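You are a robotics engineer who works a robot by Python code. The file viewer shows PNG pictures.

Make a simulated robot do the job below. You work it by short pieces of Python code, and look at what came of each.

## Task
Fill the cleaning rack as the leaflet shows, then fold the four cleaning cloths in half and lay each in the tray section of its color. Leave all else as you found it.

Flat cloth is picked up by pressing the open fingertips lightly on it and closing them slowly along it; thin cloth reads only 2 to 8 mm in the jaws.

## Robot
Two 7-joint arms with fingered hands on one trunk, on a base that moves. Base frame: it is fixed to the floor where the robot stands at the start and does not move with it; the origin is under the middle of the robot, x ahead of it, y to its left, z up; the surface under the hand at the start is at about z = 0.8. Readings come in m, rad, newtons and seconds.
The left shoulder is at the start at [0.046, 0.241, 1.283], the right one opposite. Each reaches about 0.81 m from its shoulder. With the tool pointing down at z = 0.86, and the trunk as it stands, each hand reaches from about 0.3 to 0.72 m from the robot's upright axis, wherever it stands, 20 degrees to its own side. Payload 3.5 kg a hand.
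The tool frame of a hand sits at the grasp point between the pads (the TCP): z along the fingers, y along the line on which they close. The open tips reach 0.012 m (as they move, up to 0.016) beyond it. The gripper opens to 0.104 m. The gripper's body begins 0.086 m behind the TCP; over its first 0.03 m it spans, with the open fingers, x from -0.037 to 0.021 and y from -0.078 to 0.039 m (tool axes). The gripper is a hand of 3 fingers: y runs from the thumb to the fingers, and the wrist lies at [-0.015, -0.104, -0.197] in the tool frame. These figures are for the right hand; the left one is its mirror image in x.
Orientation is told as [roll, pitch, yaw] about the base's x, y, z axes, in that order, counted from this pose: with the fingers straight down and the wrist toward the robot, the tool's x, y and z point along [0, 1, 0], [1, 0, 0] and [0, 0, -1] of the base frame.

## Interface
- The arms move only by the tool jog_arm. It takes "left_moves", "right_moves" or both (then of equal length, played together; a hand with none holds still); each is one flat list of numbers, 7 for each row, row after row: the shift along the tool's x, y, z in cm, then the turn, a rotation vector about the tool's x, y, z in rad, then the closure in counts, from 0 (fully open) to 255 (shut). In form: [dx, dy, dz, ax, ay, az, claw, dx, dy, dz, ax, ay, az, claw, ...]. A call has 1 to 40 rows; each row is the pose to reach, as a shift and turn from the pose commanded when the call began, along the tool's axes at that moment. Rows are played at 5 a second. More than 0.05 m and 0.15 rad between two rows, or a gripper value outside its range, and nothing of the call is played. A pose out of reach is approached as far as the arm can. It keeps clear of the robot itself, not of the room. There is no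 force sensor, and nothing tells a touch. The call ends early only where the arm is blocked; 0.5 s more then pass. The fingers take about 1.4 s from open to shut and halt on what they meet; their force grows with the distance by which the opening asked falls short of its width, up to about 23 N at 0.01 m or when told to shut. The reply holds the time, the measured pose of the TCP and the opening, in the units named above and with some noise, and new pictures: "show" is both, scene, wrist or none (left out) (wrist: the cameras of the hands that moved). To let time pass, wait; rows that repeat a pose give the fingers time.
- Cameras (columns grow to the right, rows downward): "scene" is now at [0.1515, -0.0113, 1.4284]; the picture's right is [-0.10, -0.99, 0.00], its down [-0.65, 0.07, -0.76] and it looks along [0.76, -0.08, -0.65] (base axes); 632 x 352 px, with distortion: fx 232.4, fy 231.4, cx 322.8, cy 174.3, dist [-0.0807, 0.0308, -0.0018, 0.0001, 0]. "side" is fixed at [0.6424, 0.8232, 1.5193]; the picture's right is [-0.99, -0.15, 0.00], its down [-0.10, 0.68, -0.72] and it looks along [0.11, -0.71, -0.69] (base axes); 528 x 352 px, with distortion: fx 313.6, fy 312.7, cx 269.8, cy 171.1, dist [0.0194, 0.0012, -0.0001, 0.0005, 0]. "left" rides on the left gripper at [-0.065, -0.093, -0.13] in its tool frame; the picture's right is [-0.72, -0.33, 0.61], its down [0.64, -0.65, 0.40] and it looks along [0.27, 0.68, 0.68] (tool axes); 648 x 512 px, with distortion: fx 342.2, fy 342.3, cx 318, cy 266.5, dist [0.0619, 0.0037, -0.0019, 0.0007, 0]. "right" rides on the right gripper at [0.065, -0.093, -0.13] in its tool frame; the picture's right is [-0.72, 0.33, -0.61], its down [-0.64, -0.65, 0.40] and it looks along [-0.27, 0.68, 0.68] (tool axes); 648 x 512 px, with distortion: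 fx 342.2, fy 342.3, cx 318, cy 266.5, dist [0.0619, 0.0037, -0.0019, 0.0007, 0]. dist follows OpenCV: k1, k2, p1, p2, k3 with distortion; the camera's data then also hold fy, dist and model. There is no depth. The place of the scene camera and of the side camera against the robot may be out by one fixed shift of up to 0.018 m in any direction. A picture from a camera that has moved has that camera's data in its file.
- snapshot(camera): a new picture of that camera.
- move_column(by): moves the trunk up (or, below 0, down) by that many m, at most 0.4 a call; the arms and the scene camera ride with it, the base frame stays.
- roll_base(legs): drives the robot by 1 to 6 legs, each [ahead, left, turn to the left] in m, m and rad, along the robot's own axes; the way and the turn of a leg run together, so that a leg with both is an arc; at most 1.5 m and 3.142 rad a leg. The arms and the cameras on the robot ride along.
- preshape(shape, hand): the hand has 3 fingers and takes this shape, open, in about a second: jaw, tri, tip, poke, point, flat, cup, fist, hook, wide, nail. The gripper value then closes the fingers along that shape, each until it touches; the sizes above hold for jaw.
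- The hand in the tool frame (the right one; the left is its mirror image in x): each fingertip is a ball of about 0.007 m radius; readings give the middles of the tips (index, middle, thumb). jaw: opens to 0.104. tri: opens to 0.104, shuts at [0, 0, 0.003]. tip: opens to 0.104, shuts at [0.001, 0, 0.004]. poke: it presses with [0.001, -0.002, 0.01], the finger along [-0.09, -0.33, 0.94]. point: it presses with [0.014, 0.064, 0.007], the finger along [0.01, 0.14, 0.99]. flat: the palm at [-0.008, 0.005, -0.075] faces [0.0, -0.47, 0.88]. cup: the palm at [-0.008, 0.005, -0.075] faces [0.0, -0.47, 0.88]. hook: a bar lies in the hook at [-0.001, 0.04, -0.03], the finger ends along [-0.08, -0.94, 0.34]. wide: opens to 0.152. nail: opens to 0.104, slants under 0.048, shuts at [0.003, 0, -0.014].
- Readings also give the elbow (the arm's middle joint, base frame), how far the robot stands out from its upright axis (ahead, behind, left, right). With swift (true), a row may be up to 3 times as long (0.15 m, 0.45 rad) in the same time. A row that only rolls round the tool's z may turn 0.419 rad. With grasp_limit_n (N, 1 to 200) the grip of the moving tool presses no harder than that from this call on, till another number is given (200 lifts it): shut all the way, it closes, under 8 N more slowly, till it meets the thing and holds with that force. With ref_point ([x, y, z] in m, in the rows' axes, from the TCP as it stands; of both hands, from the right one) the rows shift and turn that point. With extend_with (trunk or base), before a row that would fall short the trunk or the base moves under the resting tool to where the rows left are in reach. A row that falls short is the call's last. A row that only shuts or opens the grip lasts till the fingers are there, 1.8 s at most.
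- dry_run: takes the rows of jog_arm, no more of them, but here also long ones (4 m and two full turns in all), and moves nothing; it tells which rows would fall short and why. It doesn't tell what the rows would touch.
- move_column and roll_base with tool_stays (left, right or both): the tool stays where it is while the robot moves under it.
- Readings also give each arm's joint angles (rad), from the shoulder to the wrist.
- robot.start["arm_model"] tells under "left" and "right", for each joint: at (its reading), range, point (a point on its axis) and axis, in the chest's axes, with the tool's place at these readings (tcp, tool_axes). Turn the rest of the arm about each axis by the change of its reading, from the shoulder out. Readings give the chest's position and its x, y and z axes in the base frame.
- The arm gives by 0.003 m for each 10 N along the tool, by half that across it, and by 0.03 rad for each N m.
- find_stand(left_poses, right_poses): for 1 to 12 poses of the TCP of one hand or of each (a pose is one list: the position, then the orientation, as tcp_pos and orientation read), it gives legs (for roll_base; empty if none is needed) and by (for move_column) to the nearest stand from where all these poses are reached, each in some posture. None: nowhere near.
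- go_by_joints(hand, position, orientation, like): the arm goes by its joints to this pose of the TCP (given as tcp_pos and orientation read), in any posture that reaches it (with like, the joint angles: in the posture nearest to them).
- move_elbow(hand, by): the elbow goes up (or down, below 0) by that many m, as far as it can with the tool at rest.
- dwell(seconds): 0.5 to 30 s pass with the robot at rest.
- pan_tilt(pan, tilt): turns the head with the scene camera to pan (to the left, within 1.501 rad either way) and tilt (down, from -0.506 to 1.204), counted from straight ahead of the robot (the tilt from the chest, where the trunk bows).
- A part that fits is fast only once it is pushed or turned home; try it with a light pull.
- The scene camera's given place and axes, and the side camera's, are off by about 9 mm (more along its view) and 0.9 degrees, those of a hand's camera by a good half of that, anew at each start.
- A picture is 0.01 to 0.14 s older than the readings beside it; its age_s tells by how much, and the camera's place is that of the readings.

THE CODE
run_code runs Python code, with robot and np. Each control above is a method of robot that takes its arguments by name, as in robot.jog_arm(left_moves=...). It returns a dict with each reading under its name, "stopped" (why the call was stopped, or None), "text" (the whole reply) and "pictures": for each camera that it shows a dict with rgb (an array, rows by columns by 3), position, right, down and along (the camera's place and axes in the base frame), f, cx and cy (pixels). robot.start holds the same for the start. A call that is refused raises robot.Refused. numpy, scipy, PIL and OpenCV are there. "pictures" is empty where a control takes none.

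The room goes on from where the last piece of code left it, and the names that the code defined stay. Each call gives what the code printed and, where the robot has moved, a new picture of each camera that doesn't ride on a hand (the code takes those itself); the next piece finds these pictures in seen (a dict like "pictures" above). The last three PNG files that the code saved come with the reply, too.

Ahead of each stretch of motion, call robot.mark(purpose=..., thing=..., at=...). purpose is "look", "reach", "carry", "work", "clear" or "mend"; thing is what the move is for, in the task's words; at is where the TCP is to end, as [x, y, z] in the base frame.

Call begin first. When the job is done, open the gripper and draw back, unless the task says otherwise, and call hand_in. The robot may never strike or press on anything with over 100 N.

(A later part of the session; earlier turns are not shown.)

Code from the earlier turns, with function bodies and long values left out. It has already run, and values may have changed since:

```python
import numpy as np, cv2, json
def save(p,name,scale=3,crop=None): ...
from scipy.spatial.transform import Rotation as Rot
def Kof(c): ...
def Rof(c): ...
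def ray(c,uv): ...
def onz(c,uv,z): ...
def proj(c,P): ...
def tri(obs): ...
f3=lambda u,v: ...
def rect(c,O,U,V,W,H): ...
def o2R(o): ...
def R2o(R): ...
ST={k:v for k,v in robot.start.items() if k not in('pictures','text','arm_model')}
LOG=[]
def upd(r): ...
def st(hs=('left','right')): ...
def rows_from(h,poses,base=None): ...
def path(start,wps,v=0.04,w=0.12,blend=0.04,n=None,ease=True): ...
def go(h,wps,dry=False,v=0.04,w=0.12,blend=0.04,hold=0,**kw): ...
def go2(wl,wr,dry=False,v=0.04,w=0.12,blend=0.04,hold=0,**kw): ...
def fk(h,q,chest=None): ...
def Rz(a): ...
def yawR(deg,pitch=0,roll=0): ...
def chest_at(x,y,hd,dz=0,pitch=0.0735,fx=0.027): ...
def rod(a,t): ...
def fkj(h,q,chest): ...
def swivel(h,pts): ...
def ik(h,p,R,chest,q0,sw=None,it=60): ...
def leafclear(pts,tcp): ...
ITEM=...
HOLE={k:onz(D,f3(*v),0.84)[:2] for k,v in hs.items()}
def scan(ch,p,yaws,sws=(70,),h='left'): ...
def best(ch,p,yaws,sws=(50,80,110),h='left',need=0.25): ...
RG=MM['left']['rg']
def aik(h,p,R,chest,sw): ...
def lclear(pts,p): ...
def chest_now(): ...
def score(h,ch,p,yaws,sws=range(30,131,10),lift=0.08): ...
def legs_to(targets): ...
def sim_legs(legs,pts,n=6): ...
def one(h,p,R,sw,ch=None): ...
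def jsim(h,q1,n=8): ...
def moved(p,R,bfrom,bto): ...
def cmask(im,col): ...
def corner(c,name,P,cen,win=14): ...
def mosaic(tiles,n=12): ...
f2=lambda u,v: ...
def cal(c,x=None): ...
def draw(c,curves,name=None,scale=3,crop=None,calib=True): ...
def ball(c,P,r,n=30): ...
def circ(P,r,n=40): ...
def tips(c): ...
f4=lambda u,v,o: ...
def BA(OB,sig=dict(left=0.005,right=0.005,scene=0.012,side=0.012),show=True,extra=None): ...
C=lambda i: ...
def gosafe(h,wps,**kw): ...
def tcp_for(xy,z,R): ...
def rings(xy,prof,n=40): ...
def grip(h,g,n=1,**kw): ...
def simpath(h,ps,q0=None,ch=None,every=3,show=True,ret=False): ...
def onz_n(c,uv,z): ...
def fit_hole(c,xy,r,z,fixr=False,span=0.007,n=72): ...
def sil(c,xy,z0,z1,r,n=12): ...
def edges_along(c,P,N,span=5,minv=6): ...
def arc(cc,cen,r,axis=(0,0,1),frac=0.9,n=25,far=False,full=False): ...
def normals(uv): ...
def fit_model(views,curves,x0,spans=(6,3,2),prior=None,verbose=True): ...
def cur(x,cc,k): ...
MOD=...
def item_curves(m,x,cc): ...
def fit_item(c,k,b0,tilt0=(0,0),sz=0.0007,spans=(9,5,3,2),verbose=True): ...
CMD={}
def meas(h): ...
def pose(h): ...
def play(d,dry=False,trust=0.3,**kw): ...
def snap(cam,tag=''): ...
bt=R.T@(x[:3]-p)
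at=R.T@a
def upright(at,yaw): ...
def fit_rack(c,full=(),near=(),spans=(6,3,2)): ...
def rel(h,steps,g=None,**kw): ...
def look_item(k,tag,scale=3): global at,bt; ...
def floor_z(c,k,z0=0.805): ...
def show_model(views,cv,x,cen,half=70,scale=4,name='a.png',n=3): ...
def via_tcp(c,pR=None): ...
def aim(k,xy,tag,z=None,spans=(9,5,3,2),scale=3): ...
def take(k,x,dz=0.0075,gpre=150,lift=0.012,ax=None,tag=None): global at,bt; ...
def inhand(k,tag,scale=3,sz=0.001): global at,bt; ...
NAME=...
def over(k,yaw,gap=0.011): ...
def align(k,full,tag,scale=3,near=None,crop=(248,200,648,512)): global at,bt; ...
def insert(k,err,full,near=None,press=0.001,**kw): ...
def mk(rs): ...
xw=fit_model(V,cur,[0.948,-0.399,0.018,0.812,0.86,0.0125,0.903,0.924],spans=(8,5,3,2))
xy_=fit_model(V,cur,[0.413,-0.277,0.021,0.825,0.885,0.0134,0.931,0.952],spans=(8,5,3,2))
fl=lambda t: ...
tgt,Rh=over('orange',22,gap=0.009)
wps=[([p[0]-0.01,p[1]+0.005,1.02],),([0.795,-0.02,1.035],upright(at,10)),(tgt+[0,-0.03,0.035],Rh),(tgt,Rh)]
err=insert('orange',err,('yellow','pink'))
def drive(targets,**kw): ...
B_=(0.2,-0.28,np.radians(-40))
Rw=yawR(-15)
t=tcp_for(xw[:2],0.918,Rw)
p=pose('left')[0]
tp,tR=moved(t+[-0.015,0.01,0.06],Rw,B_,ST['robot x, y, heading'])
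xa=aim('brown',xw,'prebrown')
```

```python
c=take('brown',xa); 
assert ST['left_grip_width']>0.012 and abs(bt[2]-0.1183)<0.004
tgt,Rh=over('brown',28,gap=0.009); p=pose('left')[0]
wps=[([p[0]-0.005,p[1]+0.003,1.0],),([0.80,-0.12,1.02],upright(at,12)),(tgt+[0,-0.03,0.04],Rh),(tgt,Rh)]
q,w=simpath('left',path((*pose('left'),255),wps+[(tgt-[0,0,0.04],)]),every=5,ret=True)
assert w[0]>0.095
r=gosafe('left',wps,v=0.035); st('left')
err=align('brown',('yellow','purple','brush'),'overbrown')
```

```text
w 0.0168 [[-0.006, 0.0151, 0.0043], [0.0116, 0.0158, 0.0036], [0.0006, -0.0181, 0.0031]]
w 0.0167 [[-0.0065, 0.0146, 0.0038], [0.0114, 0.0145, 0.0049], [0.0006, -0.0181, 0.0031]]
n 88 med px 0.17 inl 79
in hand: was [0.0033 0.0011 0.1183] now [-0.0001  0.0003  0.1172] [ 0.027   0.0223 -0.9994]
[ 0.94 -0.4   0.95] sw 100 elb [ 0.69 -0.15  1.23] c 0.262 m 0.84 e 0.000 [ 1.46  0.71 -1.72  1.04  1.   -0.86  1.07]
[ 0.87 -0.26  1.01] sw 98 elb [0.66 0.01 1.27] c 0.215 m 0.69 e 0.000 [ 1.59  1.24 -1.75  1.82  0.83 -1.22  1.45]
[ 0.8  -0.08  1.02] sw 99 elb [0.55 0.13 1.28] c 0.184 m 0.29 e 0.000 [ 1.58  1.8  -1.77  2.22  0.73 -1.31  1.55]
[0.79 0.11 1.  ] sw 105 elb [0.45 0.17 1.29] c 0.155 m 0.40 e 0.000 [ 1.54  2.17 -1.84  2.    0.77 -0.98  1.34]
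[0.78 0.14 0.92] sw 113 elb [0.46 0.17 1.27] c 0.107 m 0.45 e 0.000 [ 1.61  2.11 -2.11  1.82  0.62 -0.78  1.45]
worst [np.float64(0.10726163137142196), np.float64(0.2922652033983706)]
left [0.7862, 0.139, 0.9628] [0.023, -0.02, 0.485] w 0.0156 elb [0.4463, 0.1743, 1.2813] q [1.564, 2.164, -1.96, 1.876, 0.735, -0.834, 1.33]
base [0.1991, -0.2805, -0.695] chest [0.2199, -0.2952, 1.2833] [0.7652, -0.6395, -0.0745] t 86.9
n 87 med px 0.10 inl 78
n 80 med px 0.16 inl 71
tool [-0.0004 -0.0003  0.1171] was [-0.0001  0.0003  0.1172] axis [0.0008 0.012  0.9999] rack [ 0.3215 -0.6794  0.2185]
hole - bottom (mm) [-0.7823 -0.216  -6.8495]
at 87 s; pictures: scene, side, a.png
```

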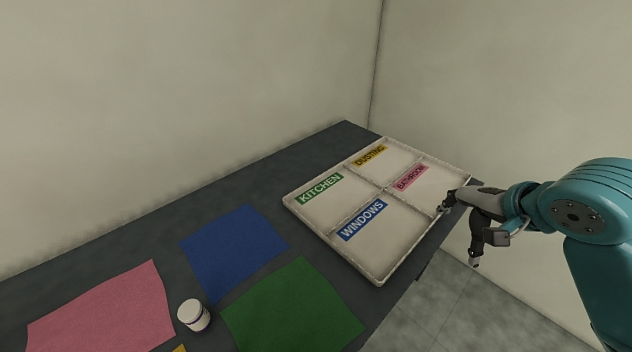

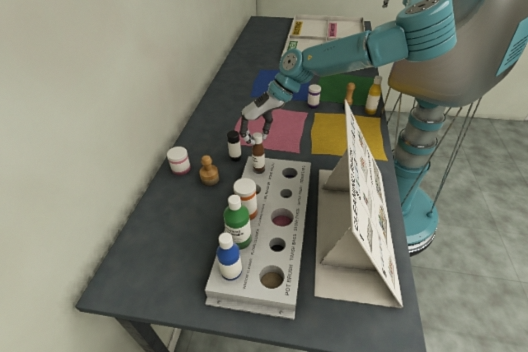

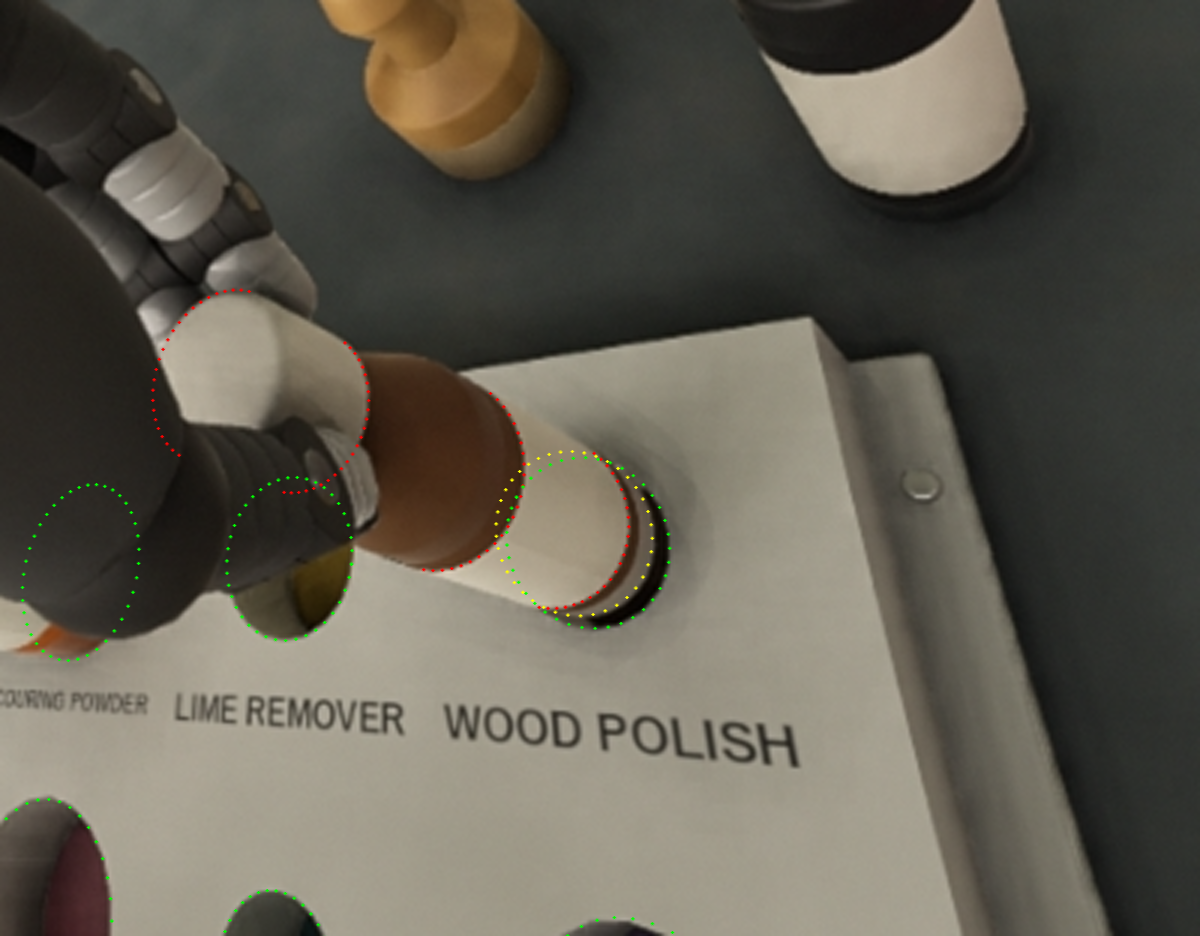

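```python
err=insert('brown',err,('yellow','purple','brush')); st('left')
print([(i,c['tag']) for i,c in enumerate(LOG) if c['cam']=='left' and i>22])
print('pot',tri([(C(16),f2(982,400)),(C(3),f3(620,474)),(C(2),f3(793,452))]))
print('pink',tri([(C(16),f2(1080,203)),(C(3),f3(533,460)),(C(4),f2(559,219))]))
print('black',tri([(C(0),f2(621,205)),(C(3),f3(700,402)),(C(2),f3(874,463))]))
print('purple',tri([(C(5),f2(820,364)),(C(1),f2(627,451)),(C(3),f3(944,263))]))
print('brush',tri([(C(5),f2(1050,416)),(C(1),f2(560,575)),(C(3),f3(1053,255))]))
```

```text
went 0.012800000000000034 of 0.012849507163253721
n 88 med px 0.10 inl 80
shift in hand [-0.1606  0.3237  0.0071]
total 0.03520000000000001 expected 0.03684950716325372
left [0.7856, 0.1375, 0.9276] [0.022, -0.022, 0.487] w 0.0156 elb [0.4559, 0.1688, 1.2689] q [1.646, 2.121, -2.119, 1.819, 0.628, -0.785, 1.421]
base [0.1991, -0.2805, -0.695] chest [0.2195, -0.2954, 1.2838] [0.7652, -0.6395, -0.0742] t 89.3
[(23, 'liftblue2'), (24, 'overblue'), (26, 'inblue'), (27, 'homeblue'), (29, 'pullblue'), (30, 'press2blue'), (31, 'pull2blue'), (32, 'pregreen'), (33, 'liftgreen'), (34, 'overgreen'), (35, 'over2green'), (36, 'ingreen'), (37, 'homegreen'), (38, 'preorange'), (39, 'liftorange'), (40, 'overorange'), (41, 'over2orange'), (42, 'inorange'), (43, 'homeorange'), (44, 'prebrown'), (45, 'liftbrown'), (46, 'overbrown'), (47, 'inbrown'), (48, 'homebrown')]
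pot (array([0.937 , 0.1681, 0.8893]), [np.float64(0.001240460398520151), np.float64(0.0004031200652916152), np.float64(0.0011142104970398334)])
pink (array([1.0469, 0.1325, 0.865 ]), [np.float64(0.00214878744650125), np.float64(0.0013908205901326802), np.float64(0.0008653635594734711)])
black (array([0.8818, 0.0576, 0.9001]), [np.float64(0.0023756698957636923), np.float64(0.0004906259698272235), np.float64(0.0022256110766585473)])
purple (array([ 0.6396, -0.3005,  0.8798]), [np.float64(0.0012277935456053745), np.float64(0.00039801563548362047), np.float64(0.0015284320887087974)])
brush (array([ 0.5039, -0.2968,  0.9037]), [np.float64(0.0011539310354530122), np.float64(0.0005476845587355062), np.float64(0.0009764668218220524)])
at 89 s; pictures: scene, side, a.png
```

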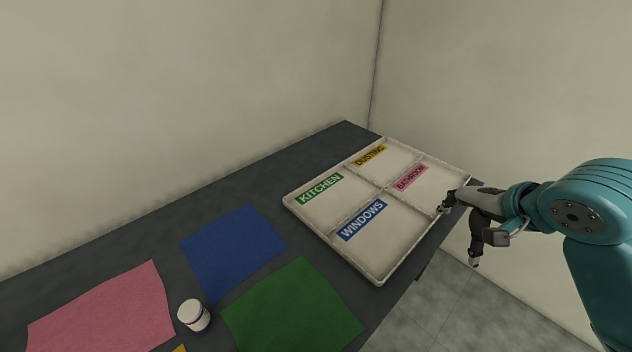

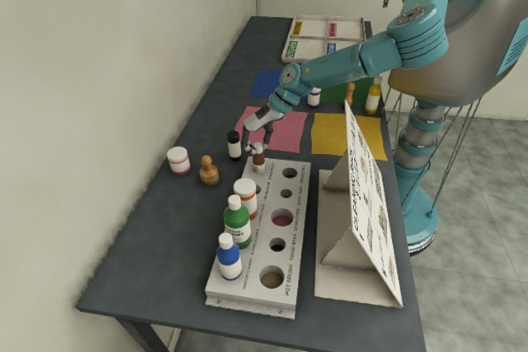

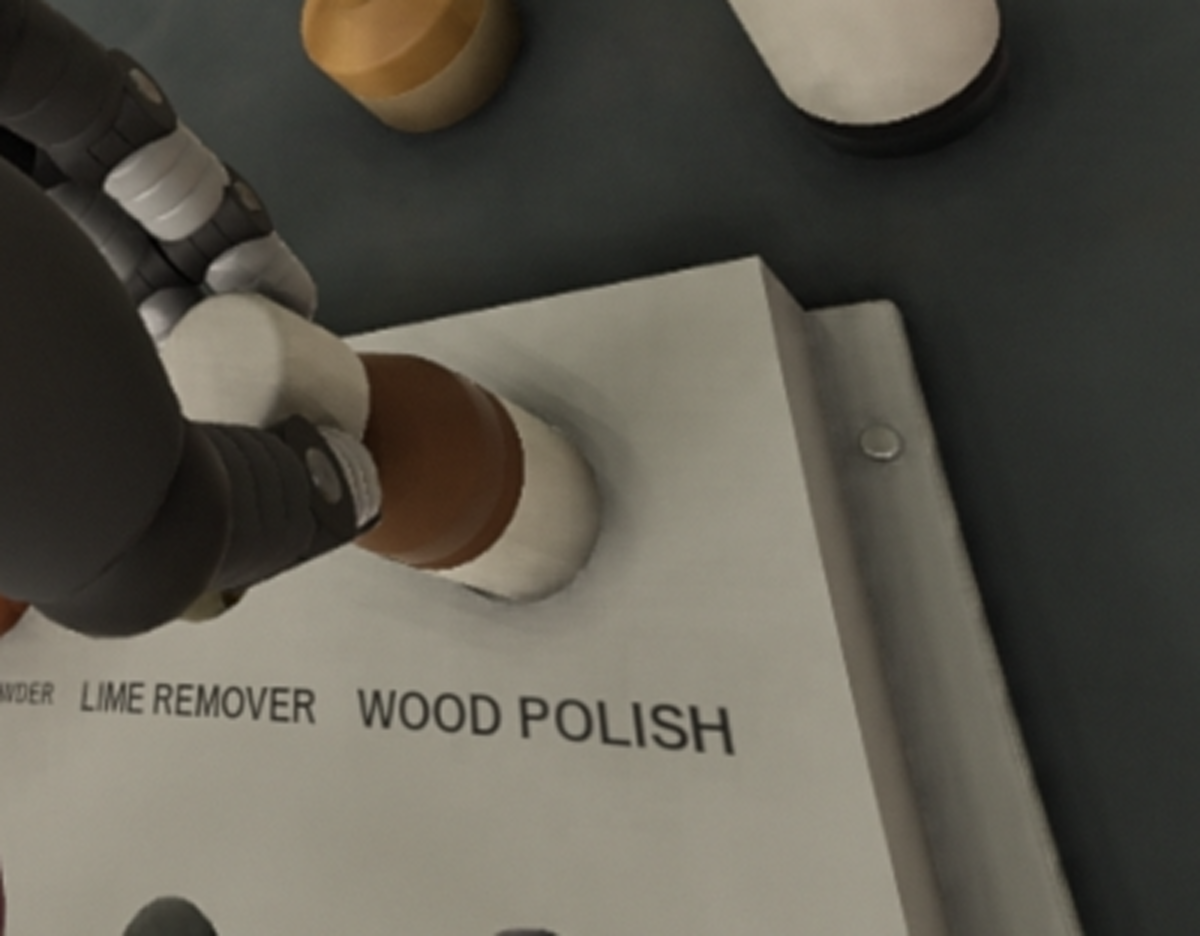

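```python
def trial(stand,dz,legs_before,legs_after,q0=None,start=None,show=False):
    """arm path before the drive (ends at the robot-relative pose), then paths at the new stand"""
    b0=ST['robot x, y, heading']; ch=chest_at(*stand,dz); res=[]
    p,R=legs_before[-1][:2]; tp,tR=moved(p,R,stand,b0); tp=tp-[0,0,dz-(ST['chest position'][2]-1.2845)]*np.array(0)
    q,w=simpath('left',path((*pose('left'),0),legs_before[:-1]+[(tp,tR)]),show=show,ret=True); res.append(np.round(w,3).tolist())
    cur_=(np.array(p),R,0)
    for wps in legs_after:
        ps=path(cur_,wps); q,w=simpath('left',ps,q0=q,ch=ch,show=show,ret=True); cur_=ps[-1]
        pf,_,pts,_=fkj('left',q,ch); res.append((np.round(w,3).tolist(),round(swivel('left',pts)),round(float(np.linalg.norm(pf-cur_[0])),3)))
    return res
p=pose('left')[0]; ty=np.r_[xy_[:2],0.941]; hy=np.r_[HOLE['yellow'],0.95]
for stand in[(0.12,-0.05,-0.52),(0.15,-0.02,-0.55),(0.1,-0.1,-0.4)]:
  for y1 in(-60,-85):
    for y2 in(-45,0,30):
        print(stand,y1,y2,trial(stand,0,[(p+[0,0,0.07],),([0.74,-0.2,1.03],yawR(-20)),(ty+[0,0,0.07],yawR(y1))],[[(ty,)],[(ty+[0,0.01,0.08],),([0.69,-0.08,1.03],yawR((y1+y2)/2)),([0.71,0.13,1.04],yawR(y2)),(hy+[0,0,0.06],),(hy,)]]))
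```

```text
(0.12, -0.05, -0.52) -60 -45 [[0.119, 0.0], ([0.124, 0.451], 88, 0.0), ([0.126, 0.31], 112, 0.0)]
(0.12, -0.05, -0.52) -60 0 [[0.119, 0.0], ([0.124, 0.451], 88, 0.0), ([0.112, 0.303], 108, 0.0)]
(0.12, -0.05, -0.52) -60 30 [[0.119, 0.0], ([0.124, 0.451], 88, 0.0), ([0.111, 0.304], 106, 0.0)]
(0.12, -0.05, -0.52) -85 -45 [[0.119, 0.0], ([0.129, 0.486], 91, 0.0), ([0.13, 0.376], 112, 0.0)]
(0.12, -0.05, -0.52) -85 0 [[0.119, 0.0], ([0.129, 0.486], 91, 0.0), ([0.113, 0.345], 108, 0.0)]
(0.12, -0.05, -0.52) -85 30 [[0.119, 0.0], ([0.129, 0.486], 91, 0.0), ([0.11, 0.327], 106, 0.0)]
(0.15, -0.02, -0.55) -60 -45 [[0.119, 0.0], ([0.126, 0.503], 87, 0.0), ([0.126, 0.308], 110, 0.0)]
(0.15, -0.02, -0.55) -60 0 [[0.119, 0.0], ([0.126, 0.503], 87, 0.0), ([0.112, 0.233], 108, 0.0)]
(0.15, -0.02, -0.55) -60 30 [[0.119, 0.0], ([0.126, 0.503], 87, 0.0), ([0.111, 0.279], 105, 0.0)]
(0.15, -0.02, -0.55) -85 -45 [[0.119, 0.0], ([0.129, 0.533], 90, 0.0), ([0.13, 0.364], 110, 0.0)]
(0.15, -0.02, -0.55) -85 0 [[0.119, 0.0], ([0.129, 0.533], 90, 0.0), ([0.113, 0.233], 108, 0.0)]
(0.15, -0.02, -0.55) -85 30 [[0.119, 0.0], ([0.129, 0.533], 90, 0.0), ([0.11, 0.271], 106, 0.0)]
(0.1, -0.1, -0.4) -60 -45 [[0.119, 0.0], ([0.125, 0.391], 88, 0.0), ([0.125, 0.309], 108, 0.0)]
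(0.1, -0.1, -0.4) -60 0 [[0.119, 0.0], ([0.125, 0.391], 88, 0.0), ([0.112, 0.302], 107, 0.0)]
(0.1, -0.1, -0.4) -60 30 [[0.119, 0.0], ([0.125, 0.391], 88, 0.0), ([0.111, 0.299], 104, 0.0)]
(0.1, -0.1, -0.4) -85 -45 [[0.119, 0.0], ([0.133, 0.454], 92, 0.0), ([0.126, 0.385], 109, 0.0)]
(0.1, -0.1, -0.4) -85 0 [[0.119, 0.0], ([0.133, 0.454], 92, 0.0), ([0.113, 0.368], 109, 0.0)]
(0.1, -0.1, -0.4) -85 30 [[0.119, 0.0], ([0.133, 0.454], 92, 0.0), ([0.11, 0.354], 105, 0.0)]
at 89 s; pictures: none, as the robot has not moved
```

```python
C_=(0.13,-0.04,-0.53); Ry=yawR(-78); t=tcp_for(xy_[:2],0.941,Ry); p=pose('left')[0]
tp,tR=moved(t+[0,0,0.075],Ry,C_,ST['robot x, y, heading']); print(tp,R2o(tR))
wps=[(p+[0,0,0.06],),([0.79,-0.12,1.03],yawR(0)),([0.68,-0.42,1.03],yawR(-45)),(tp,tR,135)]
q,w=simpath('left',path((*pose('left'),135),wps),every=4,ret=True)
print(sim_legs(legs_to([C_]),[tp,pose('right')[0]]).round(2))
assert w[1]>0.15
robot.mark(purpose='clear',thing=NAME['brown'],at=fl(p+[0,0,0.06]))
grip('left',135)
robot.mark(purpose='reach',thing=NAME['yellow'],at=fl(t))
gosafe('left',wps); drive([C_])
r=gosafe('left',[(t+[0,0,0.025],Ry,135)]); st()
xa=aim('yellow',xy_,'preyellow')
```

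```text
[ 0.4354 -0.5669  1.016 ] [ 0.      0.     -1.5264]
[0.78 0.14 0.95] sw 110 elb [0.45 0.17 1.27] c 0.119 m 0.42 e 0.000 [ 1.61  2.15 -2.04  1.86  0.68 -0.82  1.37]
[0.79 0.01 1.01] sw 101 elb [0.48 0.17 1.29] c 0.165 m 0.35 e 0.000 [ 1.57  2.07 -1.81  2.16  0.76 -1.05  1.31]
[ 0.78 -0.15  1.03] sw 97 elb [0.56 0.12 1.28] c 0.192 m 0.22 e 0.000 [ 1.6   1.75 -1.75  2.29  0.79 -1.2   1.35]
[ 0.72 -0.3   1.03] sw 95 elb [0.65 0.04 1.27] c 0.209 m 0.17 e 0.000 [ 1.6   1.34 -1.75  2.34  0.77 -1.25  1.39]
[ 0.65 -0.44  1.03] sw 94 elb [ 0.69 -0.09  1.27] c 0.255 m 0.29 e 0.000 [ 1.6   0.9  -1.73  2.22  0.8  -1.21  1.31]
[ 0.51 -0.52  1.02] sw 93 elb [ 0.68 -0.21  1.26] c 0.297 m 0.33 e 0.000 [ 1.57  0.5  -1.74  2.18  0.79 -1.18  1.25]
[ 0.44 -0.57  1.02] sw 92 elb [ 0.65 -0.27  1.25] c 0.313 m 0.46 e 0.000 [ 1.56  0.26 -1.73  2.05  0.83 -1.12  1.15]
worst [np.float64(0.11925854194432996), np.float64(0.16050185164546882)]
[[ 0.43 -0.52  1.02  0.32 -0.7   1.05]
 [ 0.43 -0.47  1.02  0.32 -0.65  1.05]
 [ 0.43 -0.42  1.02  0.32 -0.61  1.05]
 [ 0.42 -0.38  1.02  0.32 -0.56  1.05]
 [ 0.42 -0.33  1.02  0.32 -0.52  1.05]
 [ 0.41 -0.28  1.02  0.32 -0.48  1.05]]
left [0.4101, -0.2835, 0.9657] [-0.002, 0.0, -1.363] w 0.0482 elb [0.5706, 0.0373, 1.2144] q [1.435, 0.26, -1.789, 2.014, 0.674, -1.094, 1.159]
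right [0.3244, -0.4762, 1.0455] [0.001, -0.001, -0.533] w 0.1037 elb [0.0362, -0.4521, 1.0394] q [0.267, 0.571, 0.0, 2.477, 0.539, -1.902, 0.466]
base [0.1308, -0.0406, -0.531] chest [0.1567, -0.0541, 1.2843] [0.8594, -0.506, -0.0736] t 99.7
n 104 med px 0.21 inl 100
aim yellow [ 0.4123 -0.287   0.7999] shift [-1.31   -3.0352]
at 100 s; pictures: scene, side, a.png
```

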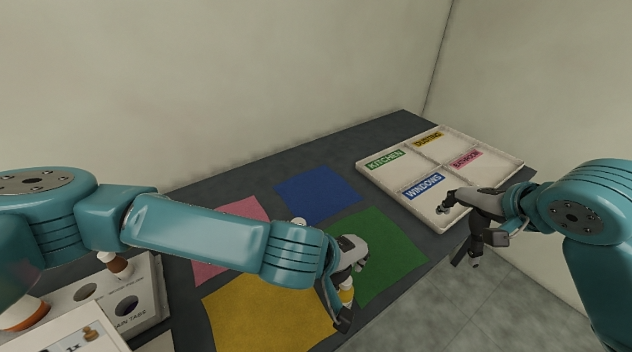

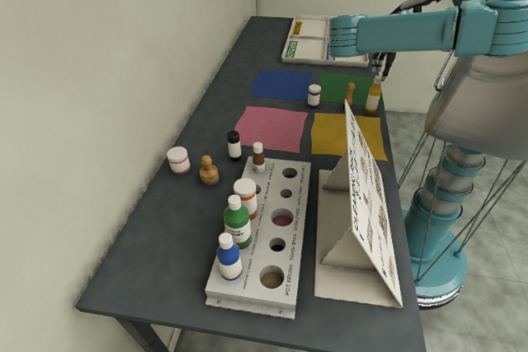

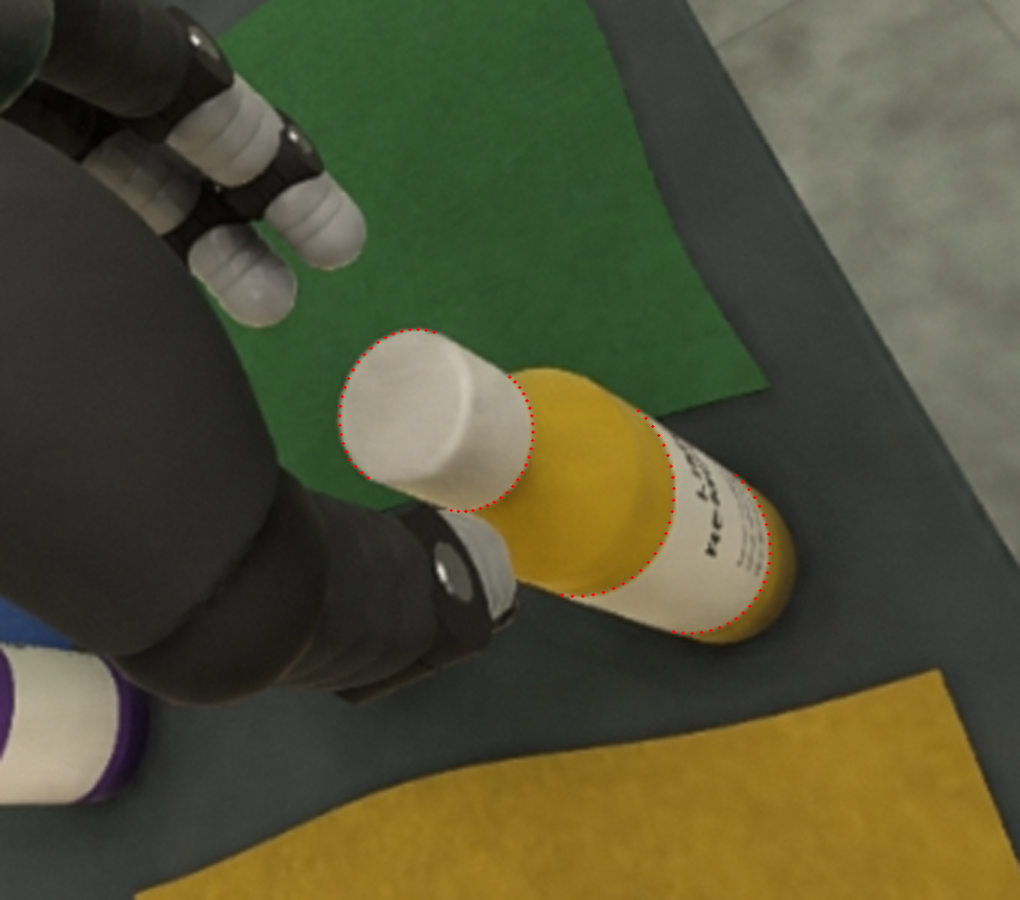

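```python
c=take('yellow',xa)
assert ST['left_grip_width']>0.012 and abs(bt[2]-0.1412)<0.004
tgt,Rh=over('yellow',-35,gap=0.009); p=pose('left')[0]
wps=[(p+[0,0.015,0.11],),([0.70,-0.10,1.10],upright(at,-55)),([tgt[0]-0.012,tgt[1],1.10],Rh),(tgt+[0,0,0.02],Rh),(tgt,Rh)]
q,w=simpath('left',path((*pose('left'),255),wps+[(tgt-[0,0,0.04],)]),every=5,ret=True)
assert w[0]>0.10 and w[1]>0.08
r=gosafe('left',wps,v=0.035); st('left')
err=align('yellow',('brush','purple','pink'),'overyellow')
```

```text
w 0.0197 [[-0.0059, 0.0154, 0.0037], [0.0111, 0.0169, 0.0037], [0.0004, -0.0165, 0.0023]]
w 0.0197 [[-0.0059, 0.0154, 0.0037], [0.0111, 0.0169, 0.0037], [0.0004, -0.0165, 0.0023]]
n 83 med px 0.22 inl 73
in hand: was [0.0034 0.001  0.1412] now [0.0015 0.0006 0.1391] [ 0.0178  0.0049 -0.9998]
[ 0.41 -0.28  0.97] sw 90 elb [0.57 0.04 1.22] c 0.145 m 0.49 e 0.000 [ 1.45  0.26 -1.79  2.02  0.69 -1.1   1.17]
[ 0.51 -0.21  1.08] sw 93 elb [0.6  0.15 1.29] c 0.206 m 0.32 e 0.000 [ 1.68  0.65 -1.64  2.19  1.03 -1.12  0.99]
[ 0.68 -0.11  1.1 ] sw 92 elb [0.58 0.26 1.3 ] c 0.195 m 0.56 e 0.000 [ 1.73  1.02 -1.63  1.95  1.26 -1.    0.58]
[0.74 0.08 1.1 ] sw 89 elb [0.49 0.38 1.29] c 0.181 m 0.58 e 0.000 [ 1.74  1.5  -1.62  1.93  1.43 -0.98  0.24]
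[0.78 0.23 1.03] sw 97 elb [0.45 0.41 1.28] c 0.177 m 0.81 e 0.000 [ 1.66  1.67 -1.76  1.65  1.62 -0.75 -0.13]
[0.78 0.23 0.95] sw 111 elb [0.47 0.39 1.27] c 0.131 m 0.64 e 0.000 [ 1.53  1.57 -1.93  1.54  1.71 -0.45 -0.21]
worst [np.float64(0.131224715945627), np.float64(0.3177676015949542)]
left [0.7828, 0.2259, 0.9898] [0.022, -0.006, -0.609] w 0.0173 elb [0.4583, 0.3984, 1.2729] q [1.503, 1.63, -1.745, 1.609, 1.642, -0.604, -0.154]
base [0.1308, -0.0406, -0.531] chest [0.1578, -0.0541, 1.2817] [0.8593, -0.5059, -0.075] t 109.6
n 84 med px 0.24 inl 77
n 76 med px 0.37 inl 58
tool [ 0.0015 -0.0009  0.1392] was [0.0015 0.0006 0.1391] axis [ 0.0086 -0.0061  0.9999] rack [ 0.4407 -3.6997  1.168 ]
hole - bottom (mm) [  2.4268  -5.7923 -10.7572]
at 110 s; pictures: scene, side, a.png
```

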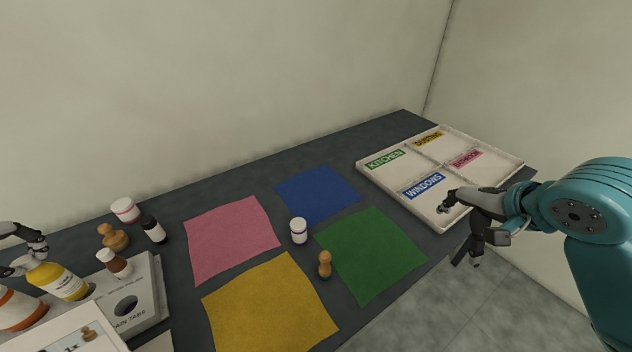

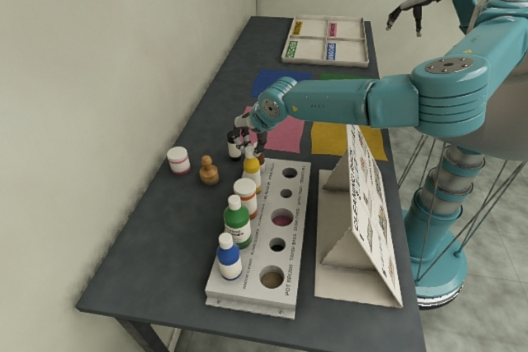

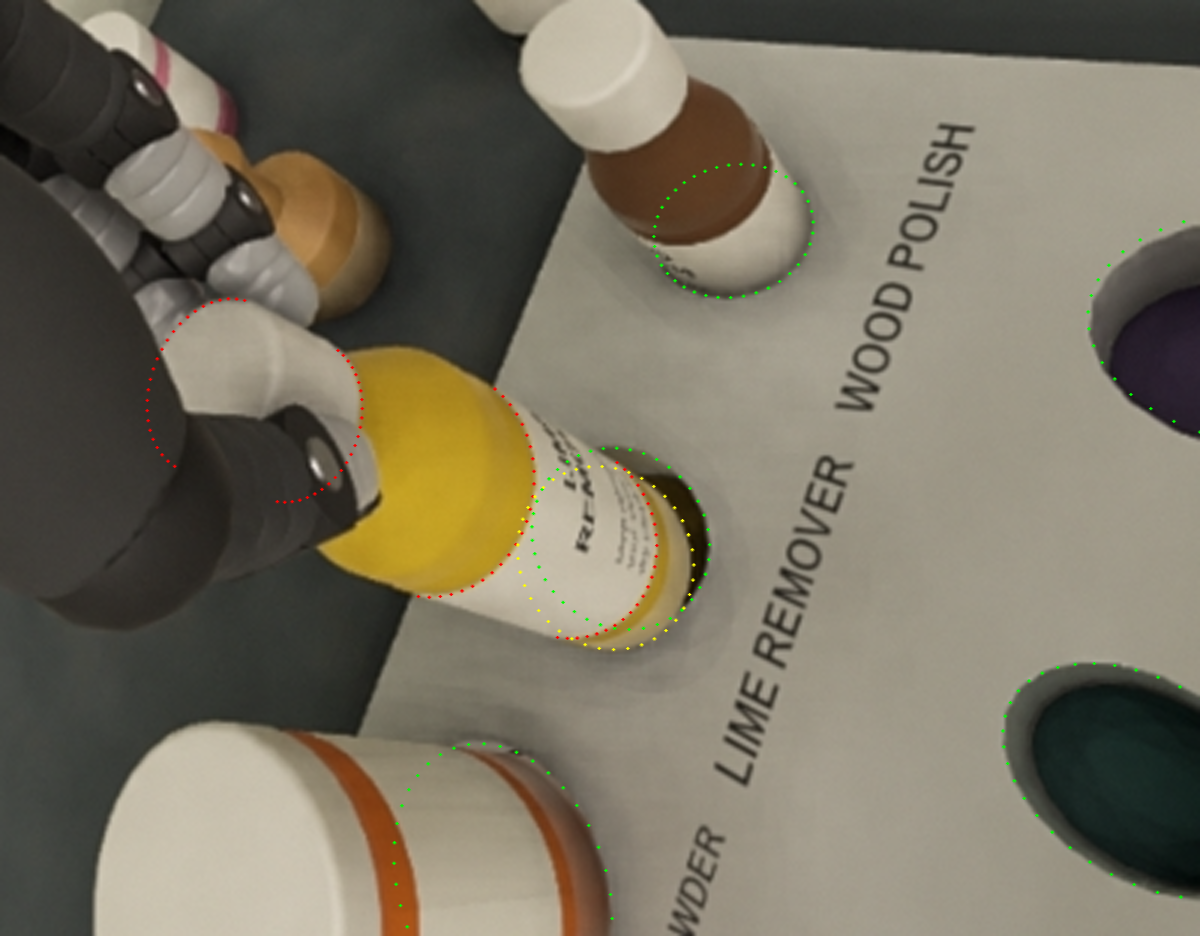

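```python
err=insert('yellow',err,('brush',)); st('left')
```

```text
n 84 med px 0.22 inl 78
n 54 med px 0.15 inl 54
tool [ 0.0017 -0.0009  0.1394] was [ 0.0015 -0.0009  0.1392] axis [ 0.0082 -0.005   1.    ] rack [ 0.7861 -4.6691  1.4052]
hole - bottom (mm) [-1.2182  0.3955 -3.0457]
went 0.007800000000000029 of 0.009045691416619811
n 84 med px 0.25 inl 76
shift in hand [-0.5767  0.0617  0.4119]
total 0.03480000000000005 expected 0.03304569141661981
left [0.7865, 0.2206, 0.9477] [0.02, -0.008, -0.609] w 0.0185 elb [0.4723, 0.3879, 1.2691] q [1.422, 1.562, -1.799, 1.55, 1.665, -0.468, -0.164]
base [0.1308, -0.0406, -0.531] chest [0.1578, -0.0542, 1.2817] [0.8593, -0.5059, -0.075] t 112.3
at 112 s; pictures: scene, side, a.png
```

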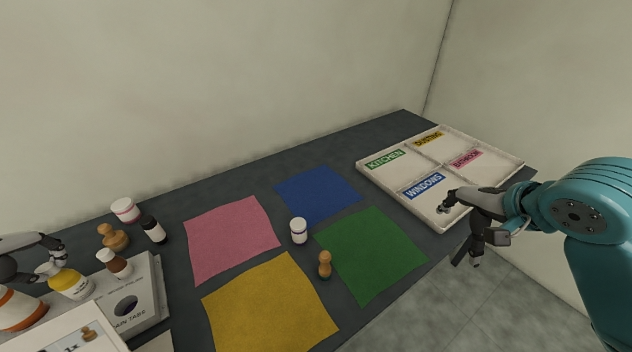

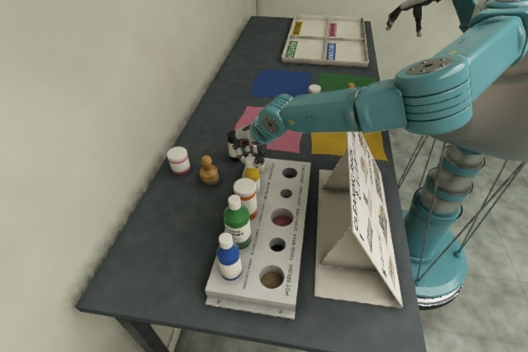

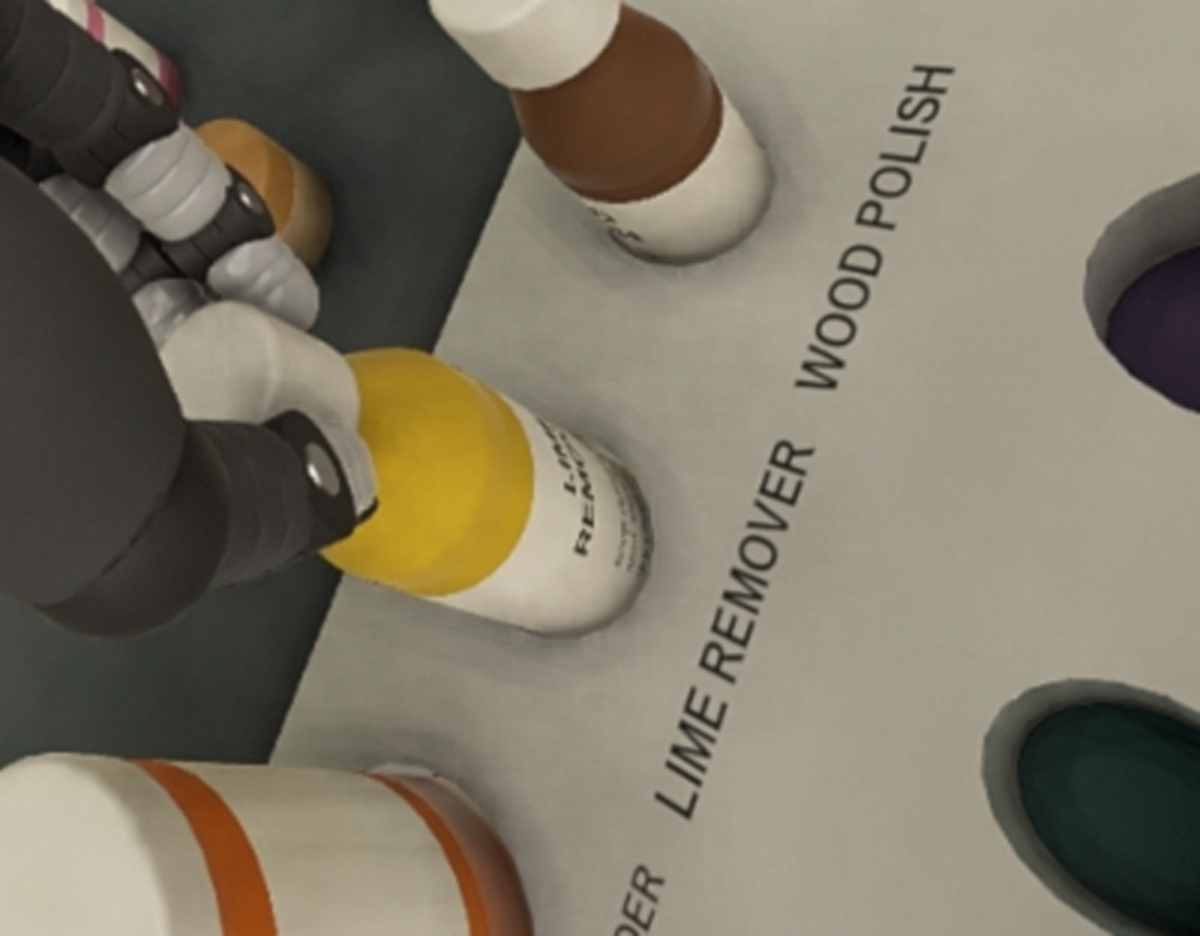

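```python
def hand_spheres(w):
    a=w/2+0.007
    return np.array([[0.002,a,0.003,0.016],[0.002,a+0.02,-0.022,0.019],[0.002,0.6*a+0.022,-0.05,0.02],[0.003,0.025,-0.082,0.025],[0,-a,0.003,0.009],[0,-a-0.008,-0.02,0.011],[0,-0.5*a-0.025,-0.055,0.016],[0,-0.052,-0.09,0.022],[0.008,-0.015,-0.11,0.03],[0.01,-0.06,-0.145,0.036],[0.015,-0.104,-0.197,0.052],[-0.068,-0.097,-0.138,0.024],[-0.03,-0.09,-0.16,0.02]])
OBST={k:(*HOLE[k],0.8087+MOD[k]['h'],MOD[k]['r']) for k in('blue','green','orange','yellow','brown')}
OBST.update(pot=(0.937,0.168,0.89,0.028),black=(0.882,0.058,0.90,0.02),pink=(1.047,0.1325,0.866,0.03),purple=(0.64,-0.30,0.88,0.023),brush=(0.504,-0.297,0.905,0.017))
def clearance(h,p,R,pts,w=0.04,skip=(),held=None):
    Sx=hand_spheres(w)*([1,1,1,1] if h=='left' else [-1,1,1,1]); P=[p+Sx[:,:3]@R.T]; r=[Sx[:,3]]
    t=np.linspace(0,1,8)[:,None]
    for a,b,rr in((pts[1],pts[3],0.055),(pts[4],pts[5],0.045),(pts[3],pts[4],0.05)): P.append(a+t*(b-a)); r.append(np.full(8,rr))
    if held: P.append(p-np.outer(np.linspace(0,held[0]-held[1]*0.5,4),[0,0,1])); r.append(np.full(4,held[1]))
    P=np.vstack(P); r=np.concatenate(r)
    O=np.array([0.408,0,0.805]);U=np.array([0.152,0,0.268]);L=np.linalg.norm(U);U=U/L
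    Q=O+np.clip((P-O)@U,0,L)[:,None]*U; Q[:,1]=np.clip(P[:,1],0.075,0.505); d=np.linalg.norm(P-Q,axis=1)-r; res=[(d.min(),'leaf',int(d.argmin()))]
    for k,(x,y,z,ro) in OBST.items():
        if k in skip: continue
        d=np.hypot(np.maximum(np.hypot(P[:,0]-x,P[:,1]-y)-ro,0),np.maximum(P[:,2]-z,0))-r; res.append((d.min(),k,int(d.argmin())))
    return res[0],min(res[1:]) if len(res)>1 else (9,'',0)
def sim(h,ps,q0,ch,w=0.04,skip=(),held=None):
    q=np.array(q0,float); p0,Ra,_,_=fkj(h,q,ch); wl=(9,);wo=(9,);wm=9;we=0
    for p,R,g in ps:
        for t in(0.5,1): q,e,pts=ik(h,p0+t*(p-p0),Ra@Rot.from_rotvec(t*Rot.from_matrix(Ra.T@R).as_rotvec()).as_matrix(),ch,q,it=12)
        p0,Ra=p,R; a,b=clearance(h,p,R,pts,w,skip,held); wl=min(wl,a); wo=min(wo,b); wm=min(wm,np.minimum(q-RG[:,0],RG[:,1]-q).min()); we=max(we,e)
    return q,'leaf %.3f(%d) obj %.3f(%s %d) m %.2f e %.3f sw %.0f d %.3f'%(wl[0],wl[2],*wo,wm,we,swivel(h,pts),np.linalg.norm(pts[5]-pts[1])),(wl[0],wo[0],wm,we)
print('leaflet corners',tri([(C(2),f3(819,534)),(C(3),f3(1036,300)),(C(0),f2(567,221))])[0],tri([(C(2),f3(265,568)),(C(3),f3(1058,697))])[0],tri([(C(2),f3(349,914)),(C(3),f3(1208,920))])[0])
ITEM.update(pot=(0.937,0.168,0.879),black=(0.882,0.058,0.89),pink=(1.047,0.1325,0.857),brush=(0.504,-0.297,0.895),purple=(0.64,-0.30,0.871))
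WD=dict(pot=0.04,black=0.055,pink=0.075,brush=0.04,purple=0.06)
def job(k,ch,y1,y2,sw=95,zc=1.09):
    t=np.array(ITEM[k]); hh=np.r_[HOLE[k],t[2]+0.009]; q,m,d,_=one('left',t,yawR(y1),sw,ch)
    if d>0.575: return 'far %.3f'%d
    zc=zc if k!='pot' else 1.09
    wps=[([t[0],t[1],zc],),([0.72,hh[1],zc],yawR(y2)),(hh+[0,0,0.08],),(hh,)]
    return 'd0 %.3f '%d+sim('left',path((t,yawR(y1),0),wps),q,ch,WD[k],(k,))[1]
for b in[(0.2,0.18,-35,0),(0.22,0.17,-50,0),(0.22,0.22,-55,0),(0.2,0.2,-40,0.06)]:
    ch=chest_at(b[0],b[1],np.radians(b[2]),b[3]); print(b)
    for k in('pot','black','pink'):
        for y2 in(-85,-105): print('  ',k,y2,job(k,ch,-20 if k!='pink' else -5,y2))
```

```text
leaflet corners [0.5591 0.0764 1.0625] [0.5559 0.4987 1.0616] [0.4039 0.4959 0.8051]
(0.2, 0.18, -35, 0)
   pot -85 d0 0.528 leaf 0.069(11) obj 0.042(blue 8) m 0.28 e 0.000 sw 121 d 0.451
   pot -105 d0 0.528 leaf 0.091(19) obj 0.037(blue 8) m 0.32 e 0.000 sw 128 d 0.473
   black -85 d0 0.517 leaf 0.036(11) obj 0.034(green 8) m 0.37 e 0.000 sw 118 d 0.406
   black -105 d0 0.517 leaf 0.072(11) obj 0.029(green 8) m 0.49 e 0.000 sw 120 d 0.432
   pink -85 far 0.642
   pink -105 far 0.642
(0.22, 0.17, -50, 0)
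   pot -85 d0 0.464 leaf 0.069(11) obj 0.042(blue 8) m 0.06 e 0.000 sw 108 d 0.450
   pot -105 d0 0.464 leaf 0.098(23) obj 0.037(blue 8) m 0.18 e 0.000 sw 114 d 0.466
   black -85 d0 0.444 leaf 0.036(11) obj 0.034(green 8) m 0.09 e 0.000 sw 105 d 0.391
   black -105 d0 0.444 leaf 0.072(11) obj 0.029(green 8) m 0.21 e 0.000 sw 109 d 0.412
   pink -85 d0 0.574 leaf 0.038(11) obj 0.027(pot 5) m 0.12 e 0.000 sw 116 d 0.369
   pink -105 d0 0.574 leaf 0.072(11) obj 0.016(green 9) m 0.15 e 0.000 sw 120 d 0.392
(0.22, 0.22, -55, 0)
   pot -85 d0 0.462 leaf 0.069(11) obj 0.042(blue 8) m 0.00 e 0.021 sw 115 d 0.424
   pot -105 d0 0.462 leaf 0.105(23) obj 0.037(blue 8) m 0.07 e 0.000 sw 110 d 0.441
   black -85 d0 0.450 leaf 0.036(11) obj 0.034(green 8) m 0.01 e 0.000 sw 105 d 0.368
   black -105 d0 0.450 leaf 0.072(11) obj 0.029(green 8) m 0.14 e 0.000 sw 107 d 0.390
   pink -85 d0 0.574 leaf 0.038(11) obj 0.027(pot 5) m 0.11 e 0.000 sw 119 d 0.352
   pink -105 d0 0.574 leaf 0.072(11) obj 0.016(green 9) m 0.13 e 0.000 sw 119 d 0.376
(0.2, 0.2, -40, 0.06)
   pot -85 d0 0.544 leaf 0.069(11) obj 0.042(blue 8) m 0.00 e 0.034 sw 134 d 0.468
   pot -105 d0 0.544 leaf 0.109(11) obj 0.037(blue 8) m 0.00 e 0.020 sw 147 d 0.489
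   black -85 d0 0.534 leaf 0.036(11) obj 0.034(green 8) m 0.00 e 0.002 sw 130 d 0.425
   black -105 d0 0.534 leaf 0.072(11) obj 0.029(green 8) m 0.18 e 0.000 sw 135 d 0.449
   pink -85 far 0.655
   pink -105 far 0.655
at 112 s; pictures: none, as the robot has not moved
```

```python
curP=mk([(2,3,0),(4,5,0),(6,7,1),(8,7,0)])
V=[LOG[i] for i in(16,46,2,3)]
x0=[0.937,0.168,0.801,0.026,0.823,0.0275,0.886,0.0135,0.874]
xp=fit_model(V,curP,x0,spans=(5,3,2)); print(xp)
show_model(V,curP,xp,[*xp[:2],0.84],half=55,scale=6,name='a.png',n=2)
curK=mk([(3,2,0),(4,2,0),(5,2,1)])
V=[LOG[i] for i in(0,46,2,3)]
xk=fit_model(V,curK,[0.882,0.058,0.0197,0.815,0.873,0.90],spans=(8,5,3,2)); print(xk)
show_model(V,curK,xk,[*xk[:2],0.85],half=70,scale=5,name='b.png',n=2)
curJ=mk([(3,2,0),(4,2,0),(5,2,0),(6,2,1)])
V=[LOG[i] for i in(16,10,2,3)]
xj=fit_model(V,curJ,[1.047,0.1325,0.03,0.810,0.845,0.853,0.866],spans=(4,3,2)); print(xj)
show_model(V,curJ,xj,[*xj[:2],0.84],half=60,scale=6,name='c.png',n=2)
```

```text
n 392 med px 0.41 inl 299
[0.9378 0.1708 0.8033 0.0275 0.8251 0.0288 0.8886 0.014  0.8762]
n 295 med px 0.26 inl 261
[0.88   0.0591 0.0193 0.8206 0.8792 0.9014]
n 369 med px 0.22 inl 321
[1.0468 0.1353 0.0301 0.8134 0.848  0.848  0.8678]
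at 112 s; pictures: a.png, b.png, c.png
```

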